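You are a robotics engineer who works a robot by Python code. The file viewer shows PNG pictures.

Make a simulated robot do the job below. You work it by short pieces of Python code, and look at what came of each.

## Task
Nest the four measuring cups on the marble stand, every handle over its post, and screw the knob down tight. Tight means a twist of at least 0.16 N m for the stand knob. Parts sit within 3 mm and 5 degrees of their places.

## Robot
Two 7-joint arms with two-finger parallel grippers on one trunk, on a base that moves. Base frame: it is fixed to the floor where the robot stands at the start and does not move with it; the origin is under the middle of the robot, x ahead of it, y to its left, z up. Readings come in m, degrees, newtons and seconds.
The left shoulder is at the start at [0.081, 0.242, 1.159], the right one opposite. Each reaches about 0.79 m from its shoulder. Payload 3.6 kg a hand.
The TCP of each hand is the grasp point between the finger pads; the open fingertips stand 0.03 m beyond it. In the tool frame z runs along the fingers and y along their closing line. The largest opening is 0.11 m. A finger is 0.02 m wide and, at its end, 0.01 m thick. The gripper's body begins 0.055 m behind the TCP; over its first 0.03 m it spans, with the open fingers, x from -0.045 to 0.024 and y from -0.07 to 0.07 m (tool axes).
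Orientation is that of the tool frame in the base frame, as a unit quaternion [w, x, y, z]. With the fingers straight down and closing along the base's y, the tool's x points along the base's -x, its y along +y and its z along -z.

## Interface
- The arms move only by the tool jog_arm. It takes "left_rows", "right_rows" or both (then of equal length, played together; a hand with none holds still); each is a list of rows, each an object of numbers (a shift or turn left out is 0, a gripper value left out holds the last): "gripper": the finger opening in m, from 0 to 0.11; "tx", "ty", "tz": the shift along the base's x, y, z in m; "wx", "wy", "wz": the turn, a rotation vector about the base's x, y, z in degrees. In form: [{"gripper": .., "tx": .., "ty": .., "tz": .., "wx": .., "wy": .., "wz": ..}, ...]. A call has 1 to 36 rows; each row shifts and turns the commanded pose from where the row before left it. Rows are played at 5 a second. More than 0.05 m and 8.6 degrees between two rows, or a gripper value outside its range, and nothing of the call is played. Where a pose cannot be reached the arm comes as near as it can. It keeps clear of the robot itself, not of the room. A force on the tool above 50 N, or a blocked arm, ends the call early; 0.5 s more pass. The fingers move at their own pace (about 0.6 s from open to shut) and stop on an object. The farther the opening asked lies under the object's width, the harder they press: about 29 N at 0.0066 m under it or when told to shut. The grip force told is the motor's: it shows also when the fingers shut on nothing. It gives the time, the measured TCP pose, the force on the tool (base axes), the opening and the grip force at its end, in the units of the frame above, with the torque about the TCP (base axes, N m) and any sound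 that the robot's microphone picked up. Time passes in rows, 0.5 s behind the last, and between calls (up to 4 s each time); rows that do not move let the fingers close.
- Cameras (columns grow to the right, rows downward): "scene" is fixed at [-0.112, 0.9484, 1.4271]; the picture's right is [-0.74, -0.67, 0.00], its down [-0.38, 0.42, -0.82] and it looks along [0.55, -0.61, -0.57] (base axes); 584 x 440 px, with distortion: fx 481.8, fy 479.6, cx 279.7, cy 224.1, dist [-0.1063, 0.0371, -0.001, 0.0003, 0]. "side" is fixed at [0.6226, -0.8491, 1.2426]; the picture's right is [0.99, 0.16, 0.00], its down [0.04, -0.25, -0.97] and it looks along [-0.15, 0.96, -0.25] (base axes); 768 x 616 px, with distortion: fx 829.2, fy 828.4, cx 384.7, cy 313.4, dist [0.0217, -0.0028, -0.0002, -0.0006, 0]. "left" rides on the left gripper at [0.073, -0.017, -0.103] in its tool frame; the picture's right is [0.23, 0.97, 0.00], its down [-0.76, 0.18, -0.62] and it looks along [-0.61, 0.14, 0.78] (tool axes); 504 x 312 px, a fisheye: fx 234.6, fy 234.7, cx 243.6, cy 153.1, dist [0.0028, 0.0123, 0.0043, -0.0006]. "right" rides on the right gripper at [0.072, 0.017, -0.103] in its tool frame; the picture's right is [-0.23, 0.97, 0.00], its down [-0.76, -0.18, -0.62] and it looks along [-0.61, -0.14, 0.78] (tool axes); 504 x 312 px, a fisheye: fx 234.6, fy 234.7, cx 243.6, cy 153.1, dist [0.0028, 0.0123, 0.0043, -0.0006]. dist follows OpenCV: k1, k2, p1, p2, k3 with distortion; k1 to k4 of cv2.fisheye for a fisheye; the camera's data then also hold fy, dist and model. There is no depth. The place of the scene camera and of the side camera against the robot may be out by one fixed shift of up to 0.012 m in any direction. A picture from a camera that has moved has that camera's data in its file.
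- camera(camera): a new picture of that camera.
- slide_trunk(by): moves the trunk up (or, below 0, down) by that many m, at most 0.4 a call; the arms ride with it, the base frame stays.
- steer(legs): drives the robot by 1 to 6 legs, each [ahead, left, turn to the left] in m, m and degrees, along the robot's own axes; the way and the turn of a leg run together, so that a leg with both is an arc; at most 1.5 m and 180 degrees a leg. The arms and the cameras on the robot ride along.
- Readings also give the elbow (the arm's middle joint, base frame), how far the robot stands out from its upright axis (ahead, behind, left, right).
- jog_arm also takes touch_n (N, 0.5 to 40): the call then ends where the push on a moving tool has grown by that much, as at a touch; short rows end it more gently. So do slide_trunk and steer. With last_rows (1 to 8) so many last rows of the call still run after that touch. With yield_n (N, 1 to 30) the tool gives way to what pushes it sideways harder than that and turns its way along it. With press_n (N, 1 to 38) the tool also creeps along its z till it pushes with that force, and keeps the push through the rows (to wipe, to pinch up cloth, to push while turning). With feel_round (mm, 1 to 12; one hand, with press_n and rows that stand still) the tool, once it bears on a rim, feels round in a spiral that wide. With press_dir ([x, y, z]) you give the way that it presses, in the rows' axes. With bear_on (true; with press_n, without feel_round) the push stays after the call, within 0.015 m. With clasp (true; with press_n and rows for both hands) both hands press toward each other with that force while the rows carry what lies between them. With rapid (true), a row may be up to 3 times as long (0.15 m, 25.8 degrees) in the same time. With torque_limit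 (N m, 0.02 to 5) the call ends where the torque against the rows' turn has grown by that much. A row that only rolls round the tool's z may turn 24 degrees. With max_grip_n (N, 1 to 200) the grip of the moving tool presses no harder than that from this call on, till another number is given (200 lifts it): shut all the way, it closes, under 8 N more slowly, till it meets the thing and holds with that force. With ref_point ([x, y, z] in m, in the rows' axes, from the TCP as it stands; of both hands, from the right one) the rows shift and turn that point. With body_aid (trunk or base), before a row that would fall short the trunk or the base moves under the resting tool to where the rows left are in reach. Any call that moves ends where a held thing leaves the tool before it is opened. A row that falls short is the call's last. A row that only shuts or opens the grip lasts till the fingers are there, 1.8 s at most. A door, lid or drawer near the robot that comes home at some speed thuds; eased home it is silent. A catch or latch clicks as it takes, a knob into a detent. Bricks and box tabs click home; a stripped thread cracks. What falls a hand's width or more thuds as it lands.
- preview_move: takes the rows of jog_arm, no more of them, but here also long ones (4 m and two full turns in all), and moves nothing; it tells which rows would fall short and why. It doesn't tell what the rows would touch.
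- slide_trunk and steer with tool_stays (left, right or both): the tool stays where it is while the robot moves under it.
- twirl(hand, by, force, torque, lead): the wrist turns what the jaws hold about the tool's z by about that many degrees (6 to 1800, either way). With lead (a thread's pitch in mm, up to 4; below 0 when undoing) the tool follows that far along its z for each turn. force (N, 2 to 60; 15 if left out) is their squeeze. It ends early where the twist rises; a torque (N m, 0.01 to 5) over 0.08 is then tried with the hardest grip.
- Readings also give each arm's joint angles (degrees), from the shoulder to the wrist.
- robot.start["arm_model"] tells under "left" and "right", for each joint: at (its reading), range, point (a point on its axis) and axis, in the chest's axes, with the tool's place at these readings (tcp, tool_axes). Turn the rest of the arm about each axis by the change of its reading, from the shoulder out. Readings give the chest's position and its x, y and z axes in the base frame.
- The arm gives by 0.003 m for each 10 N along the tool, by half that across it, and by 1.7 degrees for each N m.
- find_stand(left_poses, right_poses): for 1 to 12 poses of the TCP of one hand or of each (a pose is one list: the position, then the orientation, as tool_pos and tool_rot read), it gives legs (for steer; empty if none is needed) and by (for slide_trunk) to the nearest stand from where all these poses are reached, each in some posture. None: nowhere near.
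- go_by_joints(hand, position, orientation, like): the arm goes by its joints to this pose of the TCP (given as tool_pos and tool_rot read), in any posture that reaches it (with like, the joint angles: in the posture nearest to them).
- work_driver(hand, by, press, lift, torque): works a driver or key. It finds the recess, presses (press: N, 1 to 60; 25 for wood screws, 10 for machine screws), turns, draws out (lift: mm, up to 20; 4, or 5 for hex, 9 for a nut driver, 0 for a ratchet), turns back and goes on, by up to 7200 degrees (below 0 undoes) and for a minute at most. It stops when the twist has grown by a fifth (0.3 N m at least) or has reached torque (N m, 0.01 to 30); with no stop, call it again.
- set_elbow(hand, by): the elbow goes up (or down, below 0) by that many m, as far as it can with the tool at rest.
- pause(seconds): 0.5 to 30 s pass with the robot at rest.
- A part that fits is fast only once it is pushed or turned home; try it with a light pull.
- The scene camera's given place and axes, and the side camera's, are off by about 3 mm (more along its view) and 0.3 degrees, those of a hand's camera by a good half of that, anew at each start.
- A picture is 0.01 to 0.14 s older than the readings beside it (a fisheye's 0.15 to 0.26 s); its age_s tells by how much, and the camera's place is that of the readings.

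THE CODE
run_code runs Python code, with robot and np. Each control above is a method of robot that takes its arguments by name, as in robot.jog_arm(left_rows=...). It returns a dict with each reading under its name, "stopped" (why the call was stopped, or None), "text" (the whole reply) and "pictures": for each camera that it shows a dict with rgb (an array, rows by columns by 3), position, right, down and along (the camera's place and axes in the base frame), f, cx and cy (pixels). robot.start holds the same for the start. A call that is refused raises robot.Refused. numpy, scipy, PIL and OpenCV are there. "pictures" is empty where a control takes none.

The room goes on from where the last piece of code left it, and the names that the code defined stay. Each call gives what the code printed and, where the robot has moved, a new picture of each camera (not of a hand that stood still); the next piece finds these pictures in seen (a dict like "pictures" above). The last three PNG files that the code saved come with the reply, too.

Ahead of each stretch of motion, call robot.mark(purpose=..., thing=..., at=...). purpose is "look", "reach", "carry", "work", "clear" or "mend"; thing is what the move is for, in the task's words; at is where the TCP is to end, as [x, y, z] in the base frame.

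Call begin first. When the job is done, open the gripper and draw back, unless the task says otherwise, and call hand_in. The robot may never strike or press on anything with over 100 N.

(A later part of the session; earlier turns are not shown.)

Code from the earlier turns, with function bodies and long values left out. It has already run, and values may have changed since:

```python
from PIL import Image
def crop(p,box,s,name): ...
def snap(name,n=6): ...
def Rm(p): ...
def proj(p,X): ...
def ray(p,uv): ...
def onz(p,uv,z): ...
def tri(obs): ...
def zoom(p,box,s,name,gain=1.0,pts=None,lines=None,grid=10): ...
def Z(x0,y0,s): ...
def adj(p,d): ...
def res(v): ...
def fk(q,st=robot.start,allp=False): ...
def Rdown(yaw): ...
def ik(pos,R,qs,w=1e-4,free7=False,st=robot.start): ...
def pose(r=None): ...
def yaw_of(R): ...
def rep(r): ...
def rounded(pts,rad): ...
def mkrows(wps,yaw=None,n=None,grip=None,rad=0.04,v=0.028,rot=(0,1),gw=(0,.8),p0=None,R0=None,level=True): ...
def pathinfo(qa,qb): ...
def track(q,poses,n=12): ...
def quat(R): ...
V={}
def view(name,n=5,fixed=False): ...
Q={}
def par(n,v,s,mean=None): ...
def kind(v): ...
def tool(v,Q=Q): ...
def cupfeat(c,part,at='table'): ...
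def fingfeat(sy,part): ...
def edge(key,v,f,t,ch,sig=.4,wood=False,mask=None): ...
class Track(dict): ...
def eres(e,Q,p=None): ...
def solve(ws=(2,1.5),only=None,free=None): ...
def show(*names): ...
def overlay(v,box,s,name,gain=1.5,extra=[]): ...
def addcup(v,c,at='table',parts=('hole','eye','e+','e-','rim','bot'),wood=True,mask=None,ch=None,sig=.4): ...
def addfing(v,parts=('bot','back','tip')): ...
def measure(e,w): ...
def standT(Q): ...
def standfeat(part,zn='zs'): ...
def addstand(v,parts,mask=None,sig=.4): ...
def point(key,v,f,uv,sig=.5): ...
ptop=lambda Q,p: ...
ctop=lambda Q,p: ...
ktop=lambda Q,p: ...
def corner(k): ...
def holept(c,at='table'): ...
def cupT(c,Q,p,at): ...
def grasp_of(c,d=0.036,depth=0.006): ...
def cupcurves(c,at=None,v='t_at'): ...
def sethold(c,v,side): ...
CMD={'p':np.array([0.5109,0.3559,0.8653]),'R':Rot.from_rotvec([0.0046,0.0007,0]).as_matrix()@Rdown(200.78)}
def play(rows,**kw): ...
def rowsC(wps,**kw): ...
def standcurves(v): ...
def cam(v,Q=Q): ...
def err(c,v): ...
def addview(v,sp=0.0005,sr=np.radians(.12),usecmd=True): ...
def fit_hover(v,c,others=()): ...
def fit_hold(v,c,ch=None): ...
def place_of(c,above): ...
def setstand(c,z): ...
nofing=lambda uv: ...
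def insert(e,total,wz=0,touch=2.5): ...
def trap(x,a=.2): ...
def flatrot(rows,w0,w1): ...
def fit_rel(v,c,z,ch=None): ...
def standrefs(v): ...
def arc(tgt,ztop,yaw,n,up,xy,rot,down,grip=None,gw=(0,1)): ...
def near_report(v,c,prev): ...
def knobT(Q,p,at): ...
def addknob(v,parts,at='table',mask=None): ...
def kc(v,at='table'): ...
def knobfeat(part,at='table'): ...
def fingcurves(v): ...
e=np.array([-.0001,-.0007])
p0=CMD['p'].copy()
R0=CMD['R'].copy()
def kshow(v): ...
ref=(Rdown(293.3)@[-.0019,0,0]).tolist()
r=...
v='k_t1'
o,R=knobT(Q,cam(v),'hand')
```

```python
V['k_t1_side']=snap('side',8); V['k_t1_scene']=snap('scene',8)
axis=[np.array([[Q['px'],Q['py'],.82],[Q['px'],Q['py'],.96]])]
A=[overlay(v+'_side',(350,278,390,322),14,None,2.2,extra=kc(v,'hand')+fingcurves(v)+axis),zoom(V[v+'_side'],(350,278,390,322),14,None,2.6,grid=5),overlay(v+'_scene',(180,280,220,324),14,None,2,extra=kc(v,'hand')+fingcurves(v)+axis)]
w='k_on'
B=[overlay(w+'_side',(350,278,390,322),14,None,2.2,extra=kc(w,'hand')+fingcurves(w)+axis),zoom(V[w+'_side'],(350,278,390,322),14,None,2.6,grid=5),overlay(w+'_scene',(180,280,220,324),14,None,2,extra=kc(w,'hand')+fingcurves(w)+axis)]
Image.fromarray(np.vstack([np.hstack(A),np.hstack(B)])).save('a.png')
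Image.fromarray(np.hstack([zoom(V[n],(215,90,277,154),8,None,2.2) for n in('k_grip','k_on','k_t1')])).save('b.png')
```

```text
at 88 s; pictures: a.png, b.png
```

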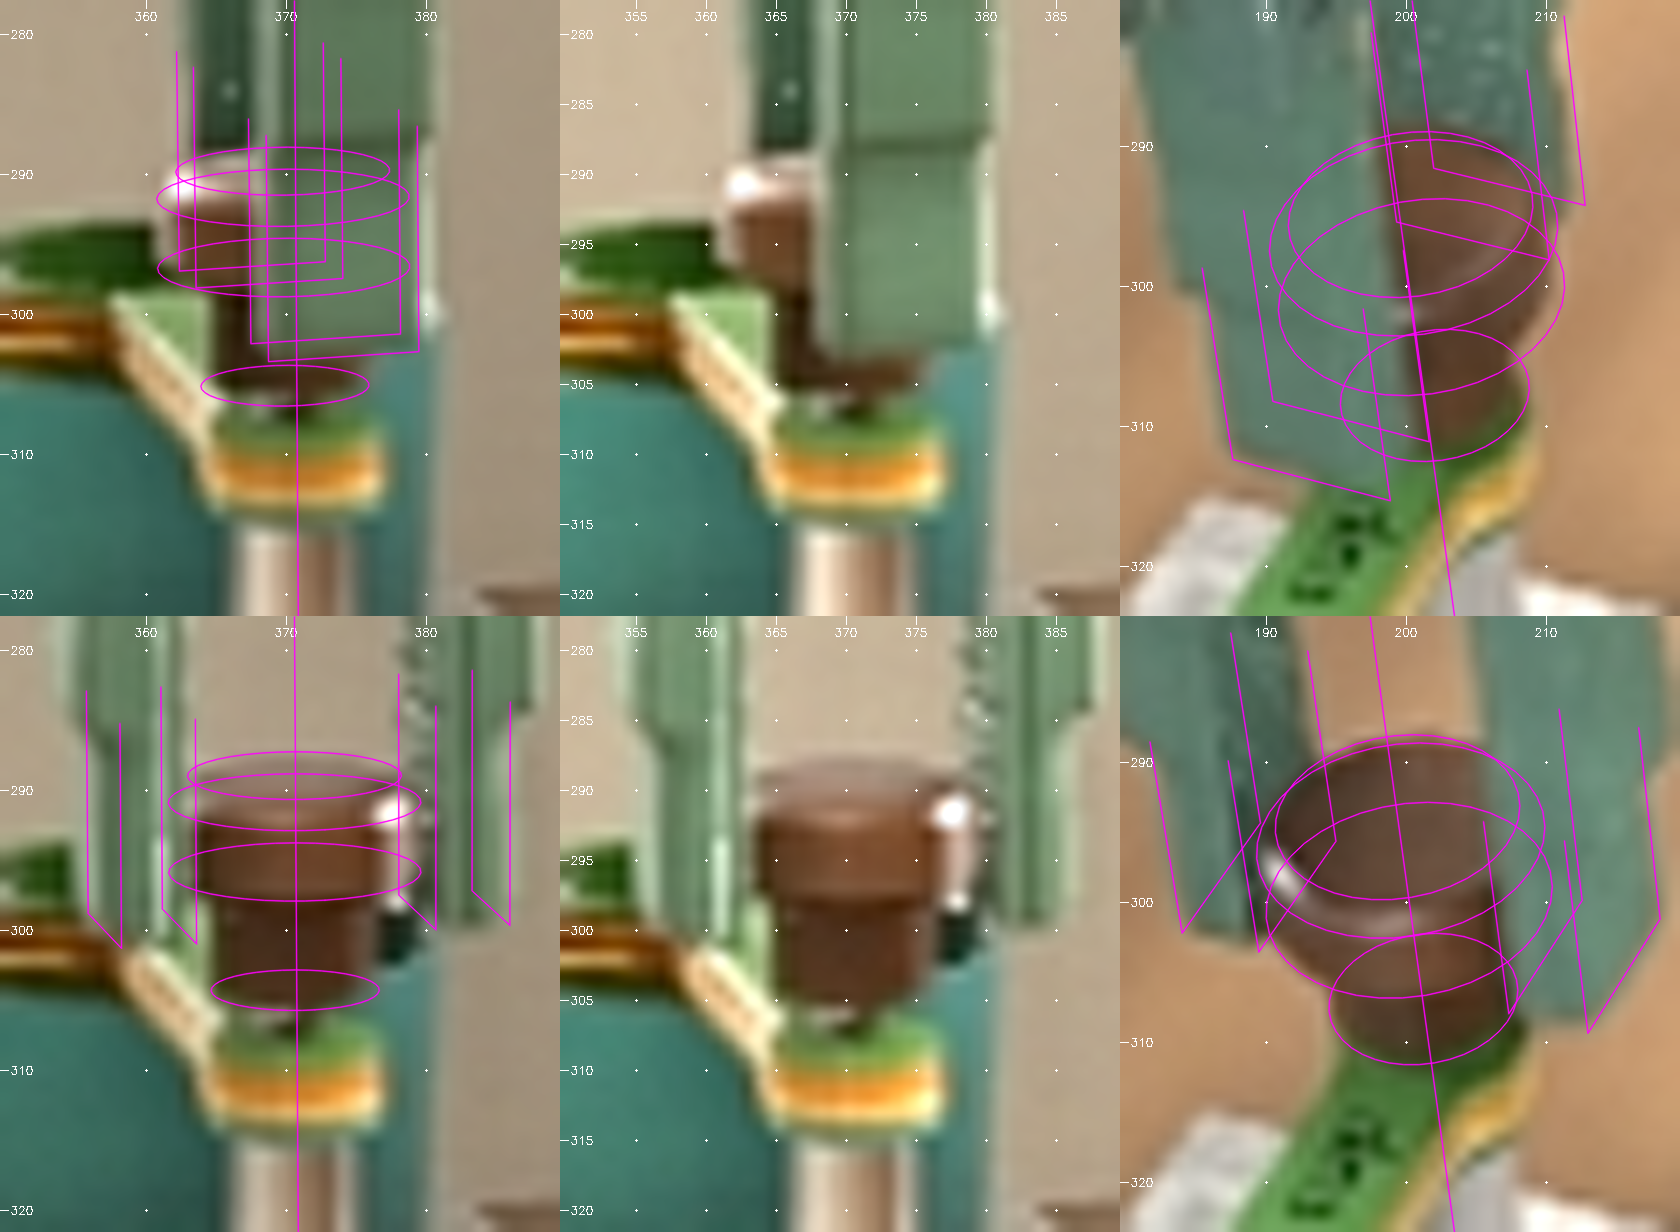

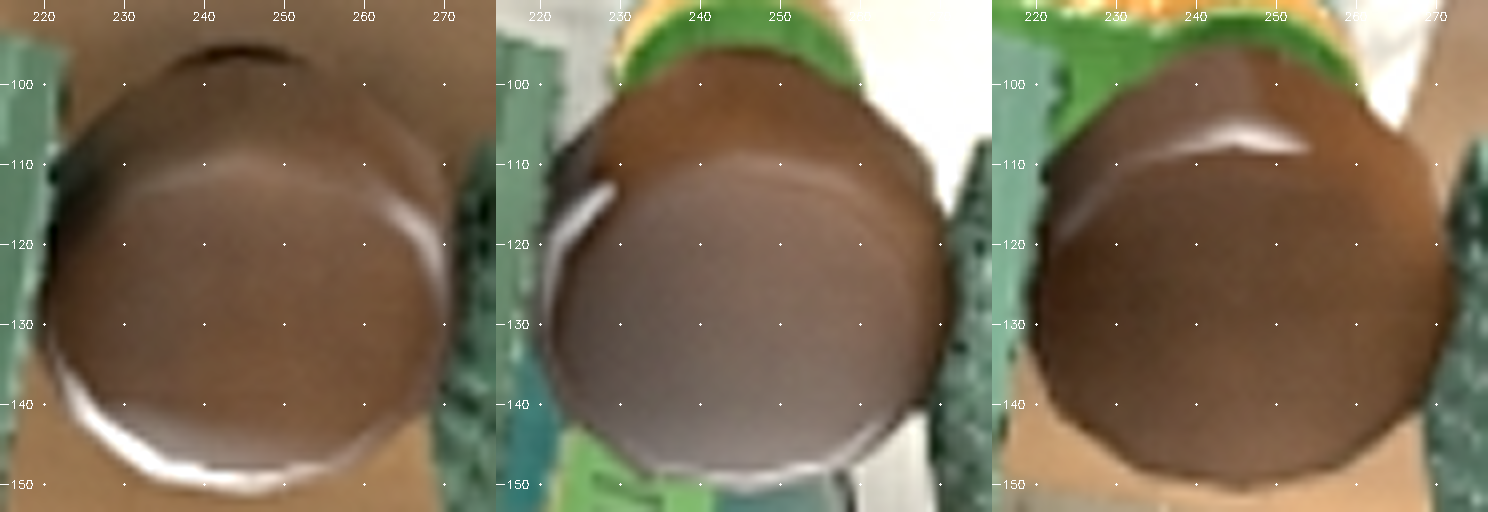

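```python
def stroke(sh=(0,0,0),step=18,tl=0.1,total=270):
    n=int(round(total/22.5)); back=[dict(gripper=0.043),dict(tx=sh[0],ty=sh[1],tz=sh[2],wz=6)]+[dict(wz=(total-16)/(n-1))]*(n-1)+[dict(wz=10),dict(gripper=0.0)]
    r=rep(robot.jog_arm(left_rows=back,max_grip_n=15))
    assert r['stopped'] is None and .029<r['left_opening']<.035
    n=int(round(total/step))
    r=rep(robot.jog_arm(left_rows=[dict(wz=-a*total/n) for a in [.5]+[1]*(n-1)+[.5]],press_n=4,torque_limit=tl))
    CMD['p'],CMD['R']=pose(); return r
def kfit(v):
    p=view(v,4,fixed=True); addview(v,.001,usecmd=False); kshow(v)
    addstand(v,['front','s+'],mask=lambda uv:(uv[:,1]<100)&(uv[:,1]>5)); addstand(v,['s-'],mask=lambda uv:(uv[:,0]>166)&(uv[:,0]<188)); addstand(v,['back'],mask=lambda uv:(uv[:,1]<22))
    solve((3,1.5),only=v); print('tool',tool(v)[0],'post',Q['px'],Q['py'])
r=stroke((-.0017,-.0007,0))
v='k_t2'; kfit(v)
for n in('k_on','k_t1','k_t2'): print(n,V[n+'_side']['f32'][298:312,372:375].mean((1,2)).round(0))
```

```text
t 93.2 stop None pos [0.3582 0.6085 0.911 ] yaw 293.51 z [ 0.0012 -0.0055 -1.    ] open 0.0323 gf 13.8 F [-1.6, -1.0, -0.5] T [0.02, -0.07, -0.03] q [-2.3, 113.1, -26.9, 90.5, 135.5, -62.7, 118.0] elbow [0.1294, 0.5345, 1.2577]
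  >> left joints allow a turn about the tool's z of: [300.0, -80.0]
t 96.9 stop None pos [0.3577 0.6073 0.9089] yaw 23.32 z [-4.e-04  2.e-03 -1.e+00] open 0.0323 gf 13.9 F [-2.6, -1.0, 6.1] T [-0.02, 0.06, 0.06] q [34.4, 98.6, -44.5, 90.8, 121.9, -83.4, -138.2] elbow [0.0894, 0.551, 1.1898]
  >> left joints allow a turn about the tool's z of: [30.0, -350.0]
tool [0.35648575 0.6084469  0.90929297] post 0.35839722787721257 0.608756693957828
k_on [13. 15. 16. 17. 17. 17. 17. 21. 32. 37. 38. 44. 49. 56.]
k_t1 [42. 41. 40. 37. 35. 26. 18. 19. 29. 29. 29. 38. 43. 48.]
k_t2 [40. 39. 40. 40. 39. 36. 35. 18. 14. 29. 26. 36. 42. 48.]
at 97 s; pictures: scene, left, side, b.png
```

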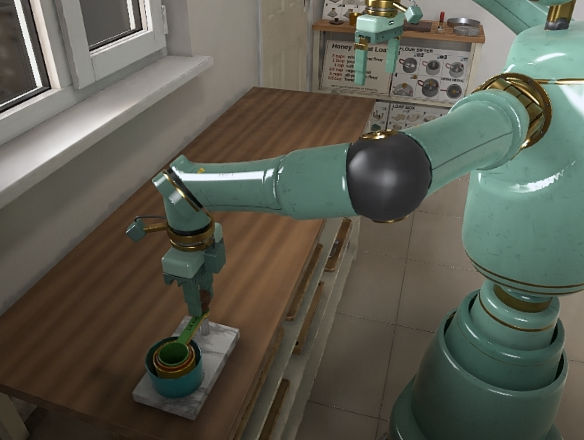

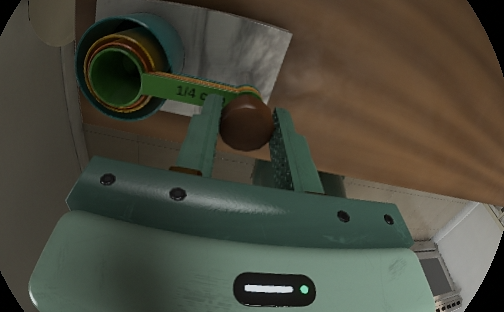

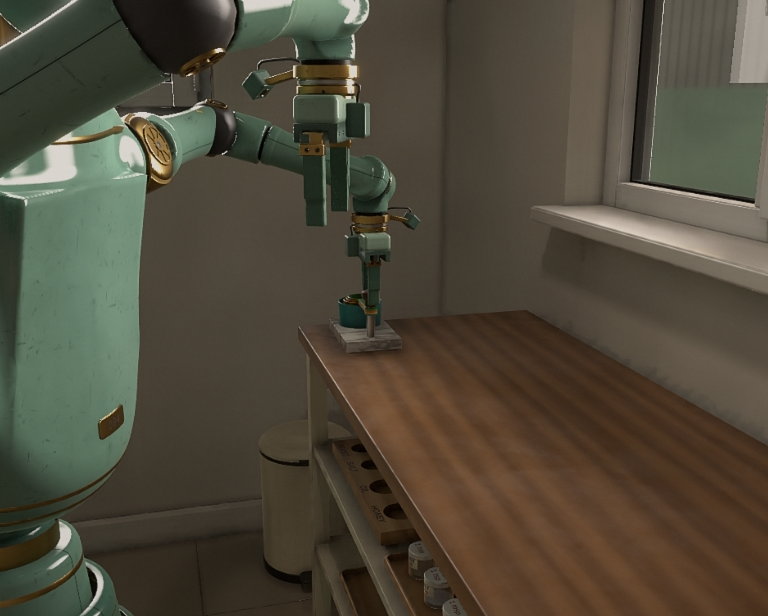

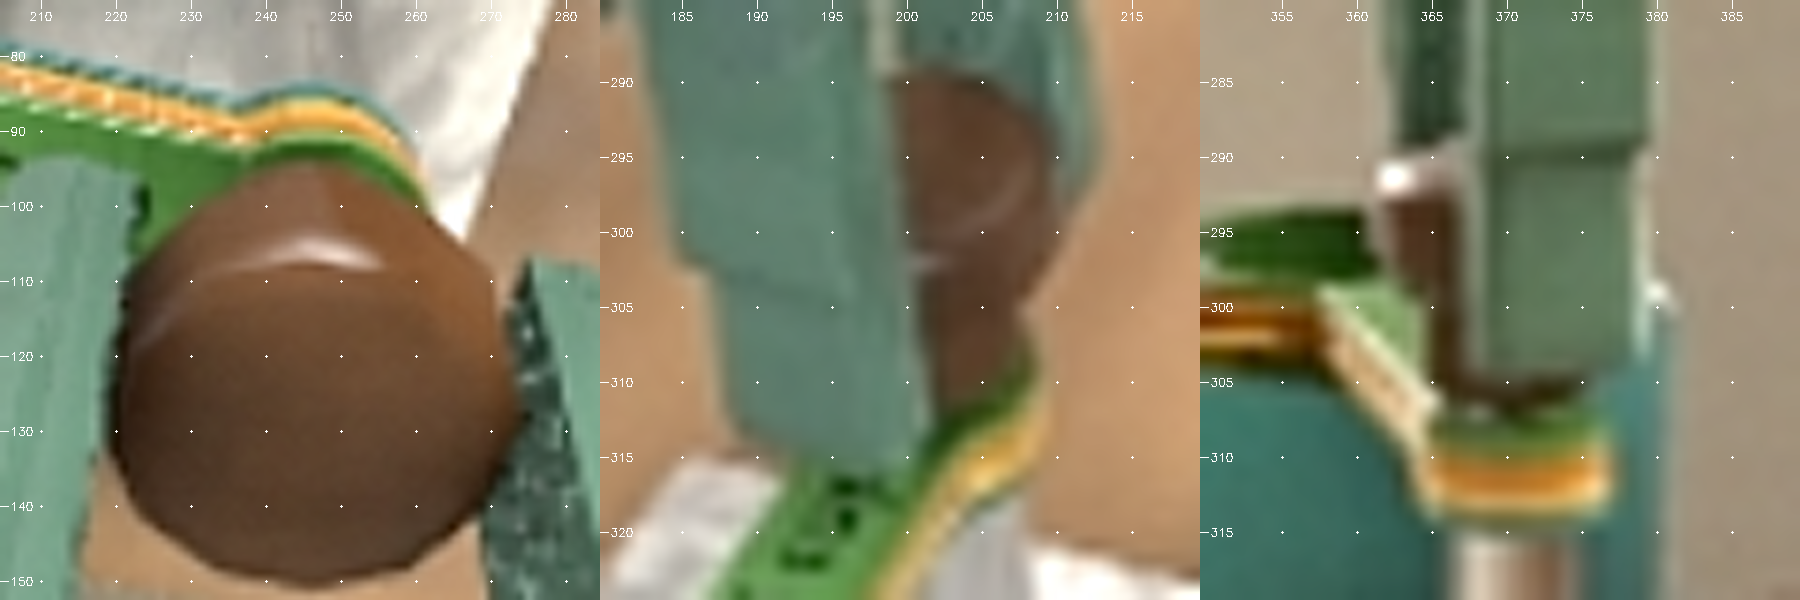

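```python
back=[dict(gripper=0.042),dict(tx=.0003,ty=.0002,tz=.0005,wz=10)]+[dict(wz=20)]*8+[dict(wz=10)]
r=rep(robot.jog_arm(left_rows=back,max_grip_n=200))
assert r['stopped'] is None
r=rep(robot.twirl(hand='left',by=1440,force=15,torque=0.22,lead=1.25))
CMD['p'],CMD['R']=pose()
v='k_t3'; p=view(v,4,fixed=True); addview(v,.001,usecmd=False); kshow(v)
overlay(v,(60,0,450,200),3.5,'a.png',1.6,extra=standcurves(v));
print({k:x for k,x in r.items() if k not in robot.start})
```

```text
t 99.7 stop None pos [0.3572 0.6078 0.9084] yaw 203.43 z [-0.0047  0.0031 -1.    ] open 0.0424 gf 0.1 F [-0.8, 0.4, 0.1] T [0.01, 0.0, 0.02] q [11.4, 104.6, -29.8, 90.8, 126.4, -73.9, 36.9] elbow [0.1041, 0.5468, 1.2201]
  >> left joints allow a turn about the tool's z of: [210.0, -170.0]
t 137.3 stop the twist at the wrist rose to the torque asked for pos [0.358  0.6088 0.905 ] yaw 50.67 z [-0.0047 -0.0088 -1.    ] open 0.05 gf 0.2 F [0.9, 0.6, 0.5] T [0.01, 0.04, 0.01] q [28.6, 99.0, -40.1, 90.3, 122.9, -82.2, -111.6] elbow [0.0954, 0.5554, 1.1935]
  >> fingers rolled: 871.0
  >> strokes: 7
  >> stopped: the twist at the wrist rose to the torque asked for
{'left_mean force': [-0.81, -0.57, -0.04], 'right_mean force': [0.14, 0.1, -0.36], 'fingers rolled': 871.0, 'strokes': 7}
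at 137 s; pictures: scene, left, side, b.png, a.png
```

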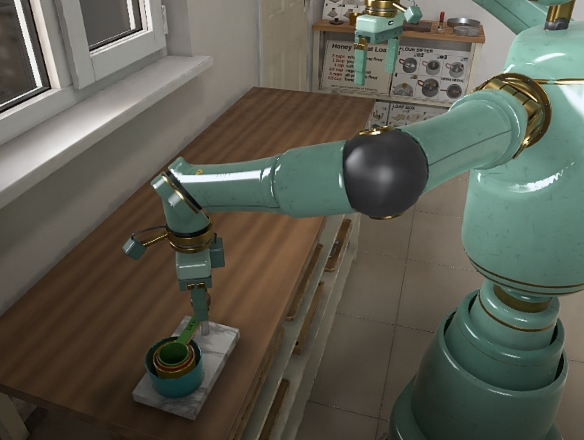

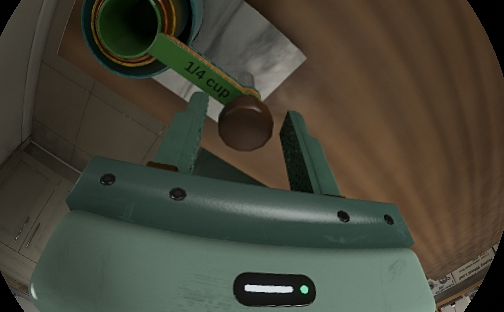

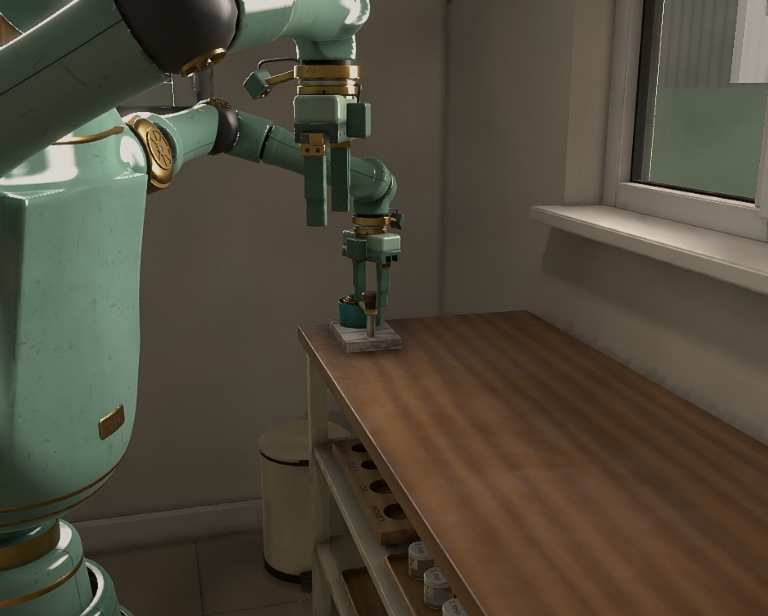

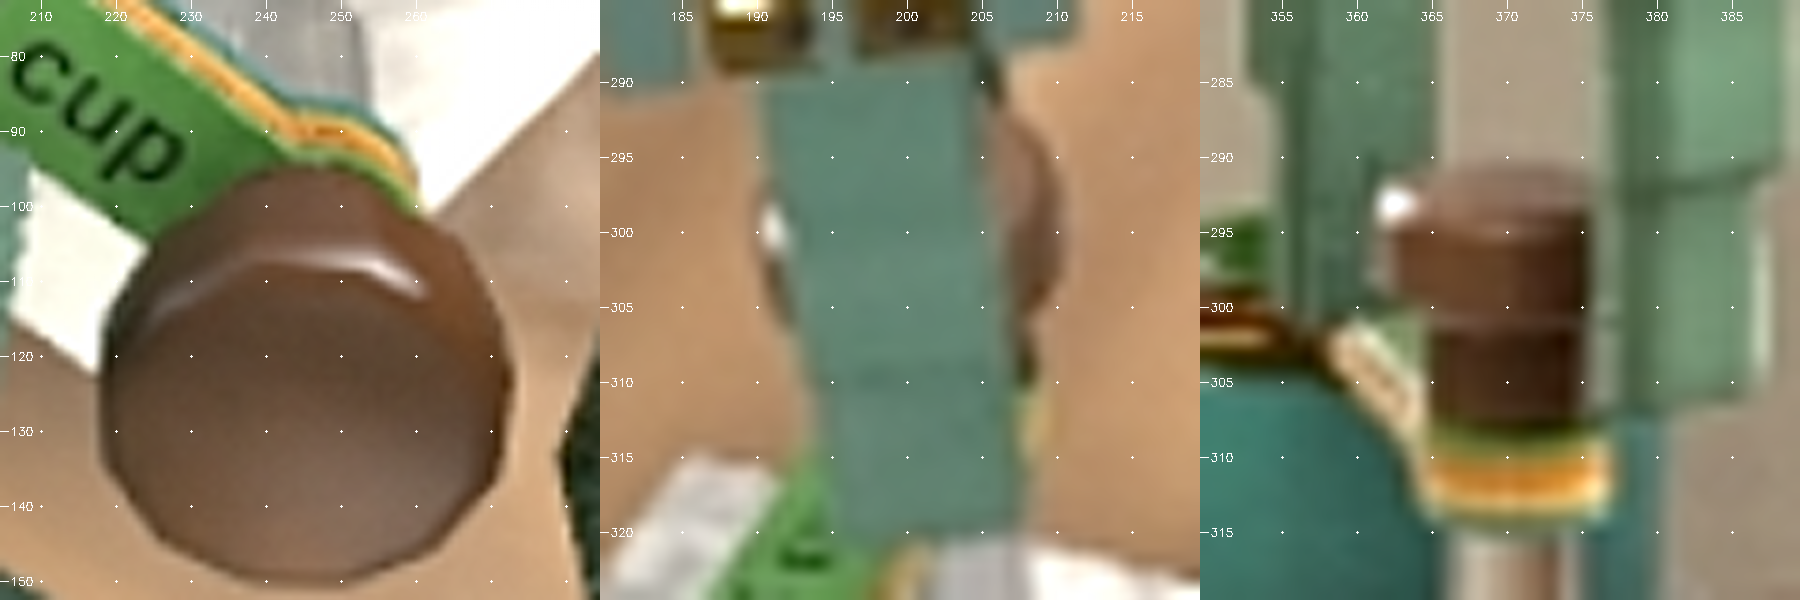

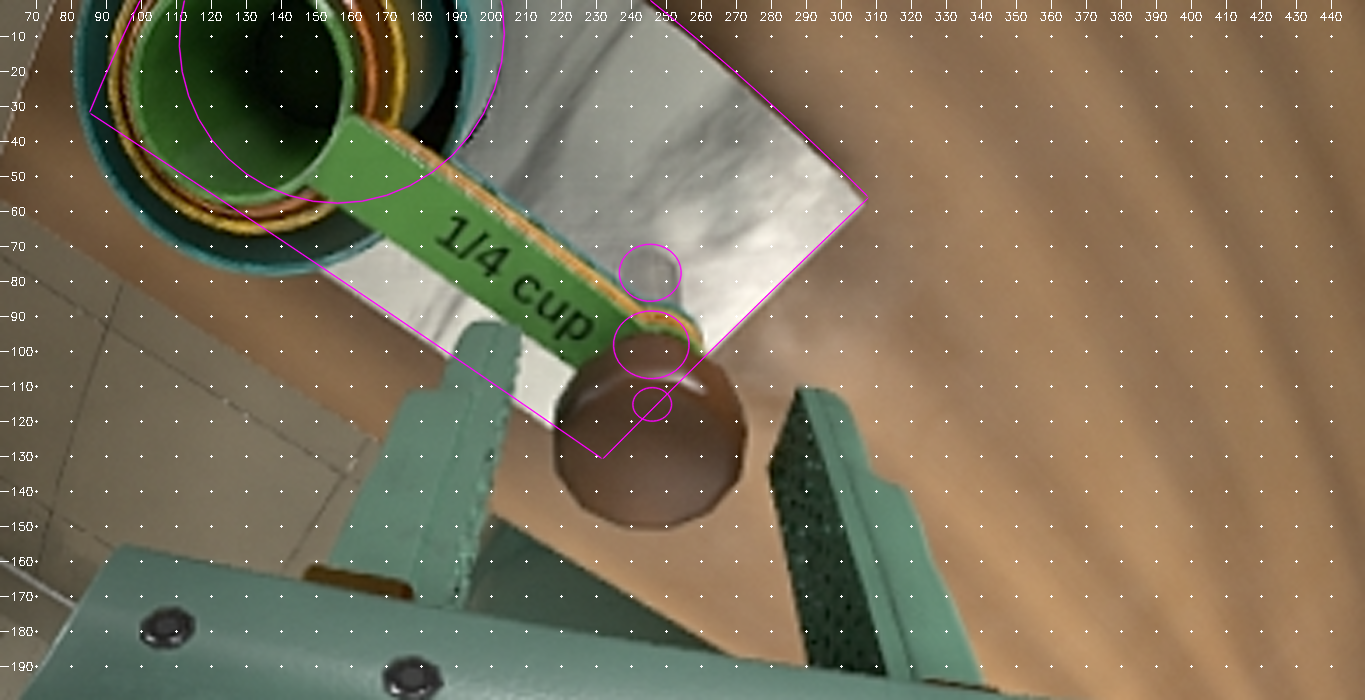

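```python
addstand(v,['front','s+'],mask=lambda uv:(uv[:,1]<98)&(uv[:,1]>5)); addstand(v,['s-'],mask=lambda uv:(uv[:,0]>156)&(uv[:,0]<184))
solve((3,1.5),only=v)
setstand('g',.8648)
w=v+'_scene'
circ=lambda c,z:np.array([Q['px'],Q['py'],z])-standT(Q)[1][:,0]*Q['L']+Q[c+'R']*np.c_[np.cos(np.linspace(0,6.29,80)),np.sin(np.linspace(0,6.29,80)),np.zeros(80)]
ideal=[circ(c,.857+.0027*i) for i,c in enumerate('tyog')]
Image.fromarray(np.hstack([zoom(V[v],(75,0,205,90),8,None,1.8,lines=[proj(cam(v),x) for x in ideal]),zoom(V[w],(140,325,212,397),10,None,1.8,lines=[proj(cam(w),x) for x in ideal])])).save('a.png')
Image.fromarray(np.hstack([zoom(V[n],(125,320,245,425),7,None,1.6) for n in('k_hov_scene',w)])).save('b.png')
```

```text
at 137 s; pictures: a.png, b.png
```

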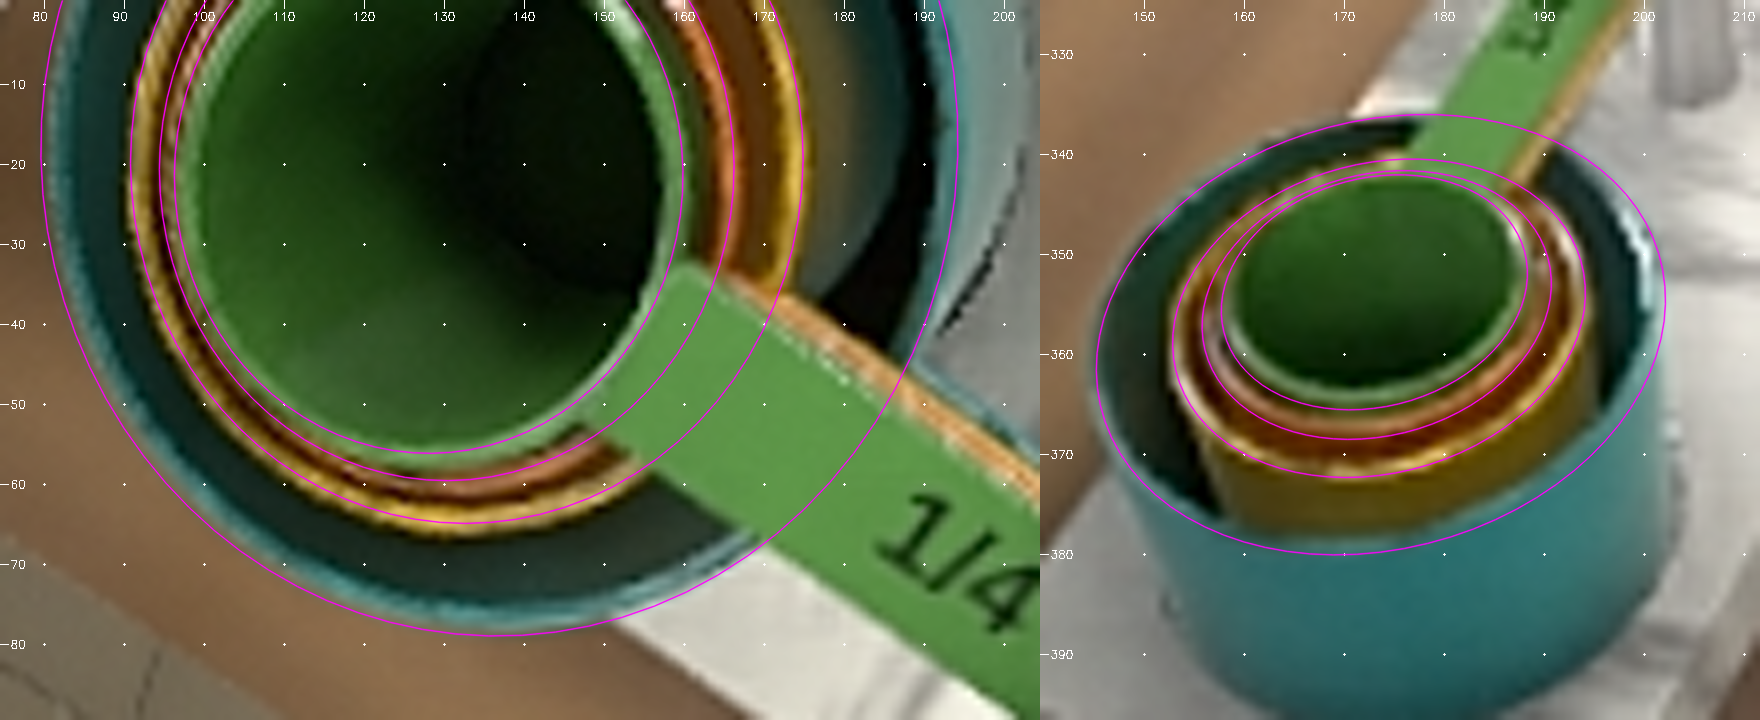

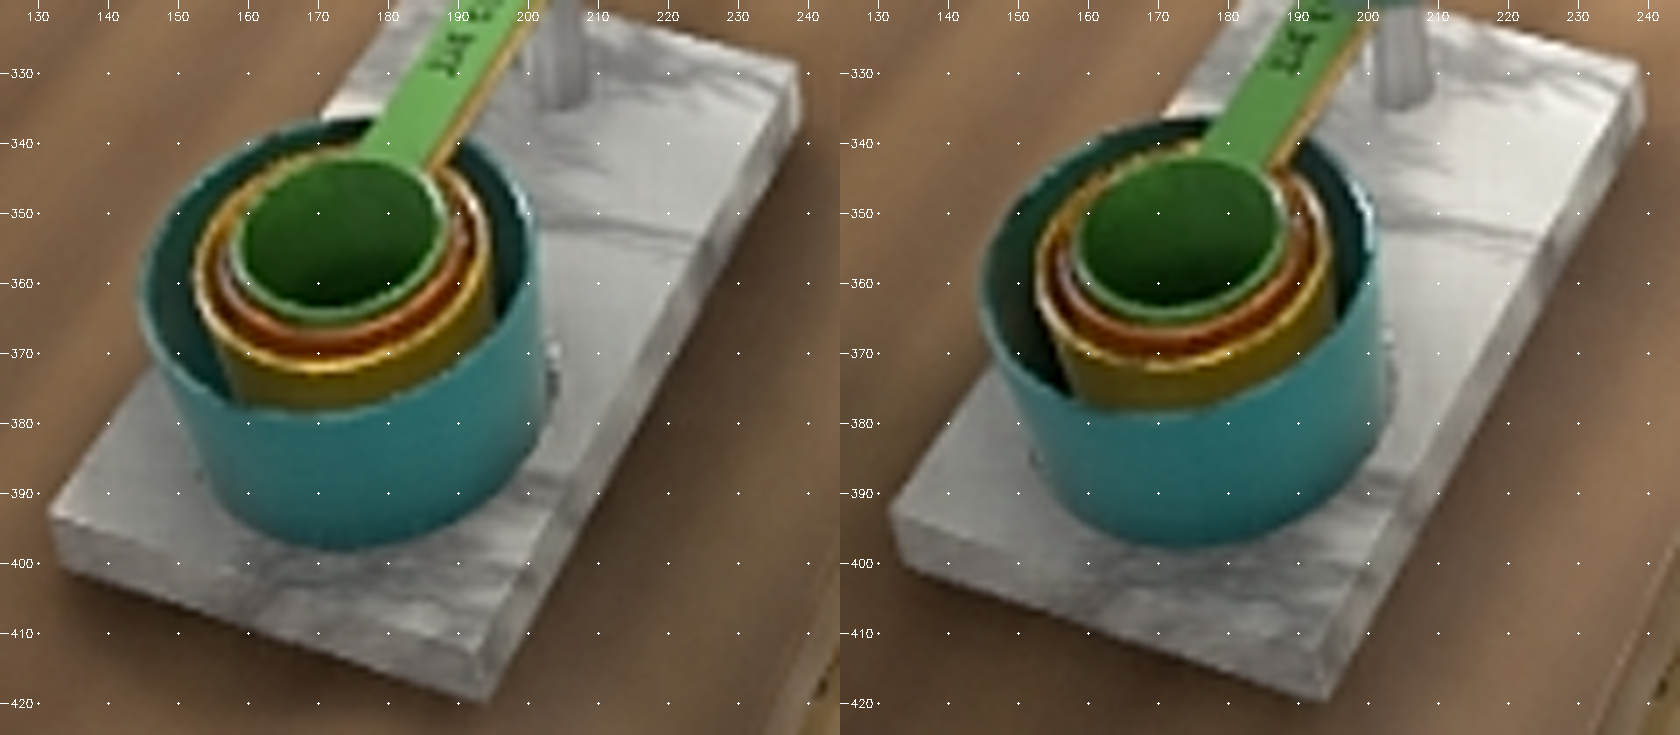

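```python
tgt=CMD['p']+[0,0,.14]
robot.mark(purpose='clear',thing='stand knob',at=tgt.tolist())
rows=rowsC([tgt],n=9)
pv=robot.preview_move(left_rows=rows)['text']; print(pv); assert 'every row' in pv
r=play(rows)
v='end'; p=view(v,3,fixed=True)
a=zoom(V[v+'_scene'],(120,280,250,420),6,None,1.5); b=zoom(V[v+'_side'],(320,265,410,370),8,None,1.8); Image.fromarray(np.hstack([a,b])).save('c.png')
```

```text
every row is in reach
t 139.6 stop None pos [0.3561 0.6084 1.0454] yaw 50.82 z [-0.0064 -0.0052 -1.    ] open 0.05 gf 0.1 F [-0.1, 0.1, 0.2] T [-0.03, -0.01, 0.03] q [28.1, 109.3, -25.1, 89.7, 140.6, -102.6, -105.7] elbow [0.0758, 0.5408, 1.2557]
  >> left joints allow a turn about the tool's z of: [80.0, -310.0]
  reading-cmd mm [-1.9 -0.4  0.4] deg [0.21 0.1  0.15]
at 140 s; pictures: scene, left, side, c.png
```

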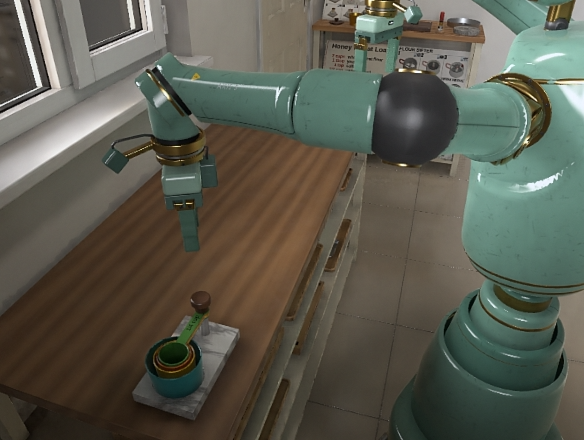

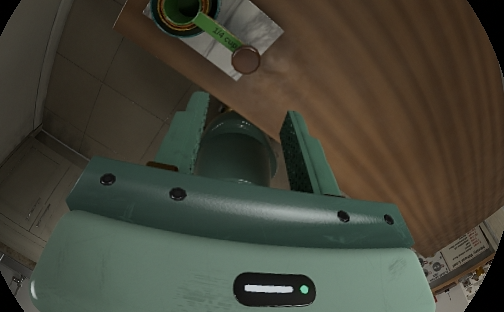

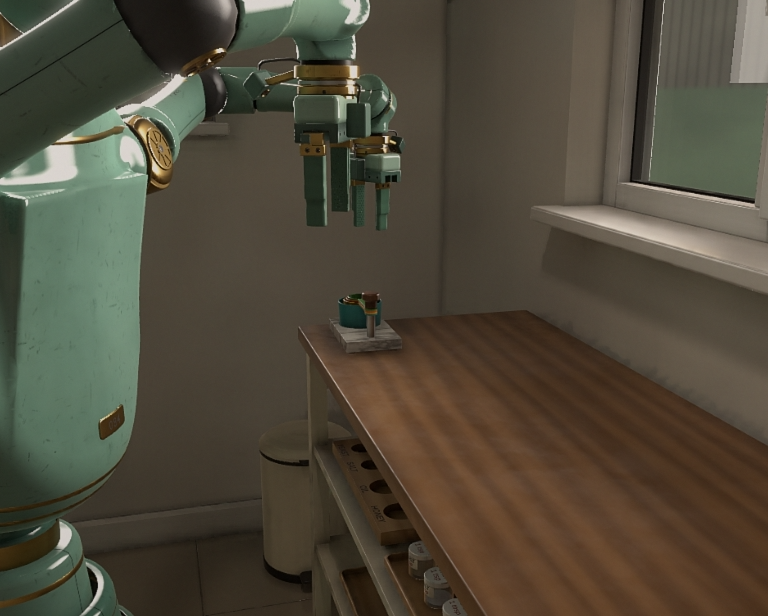

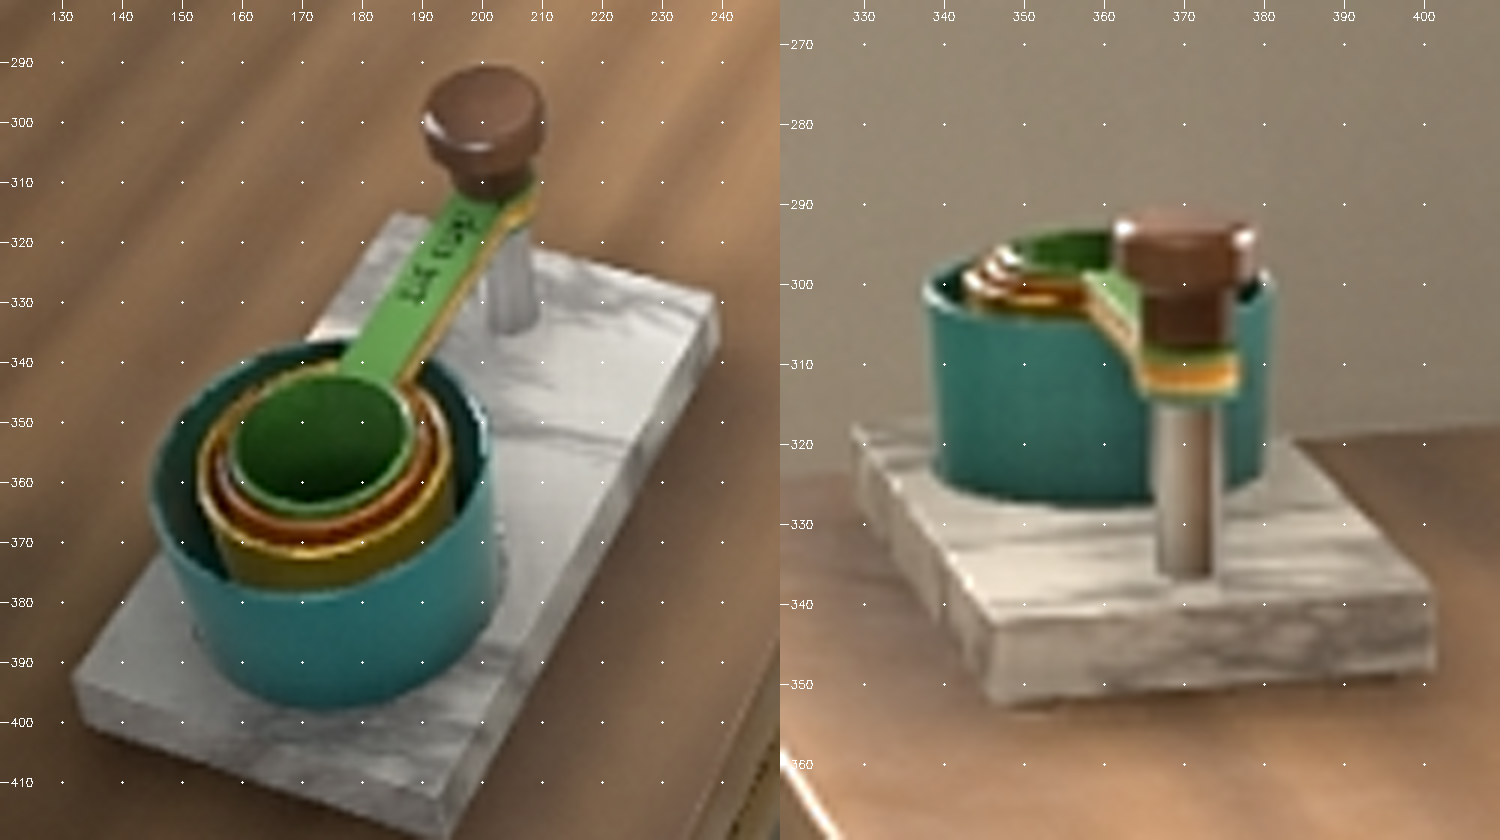

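Request:
hand_in()

```text
Handed in.
```

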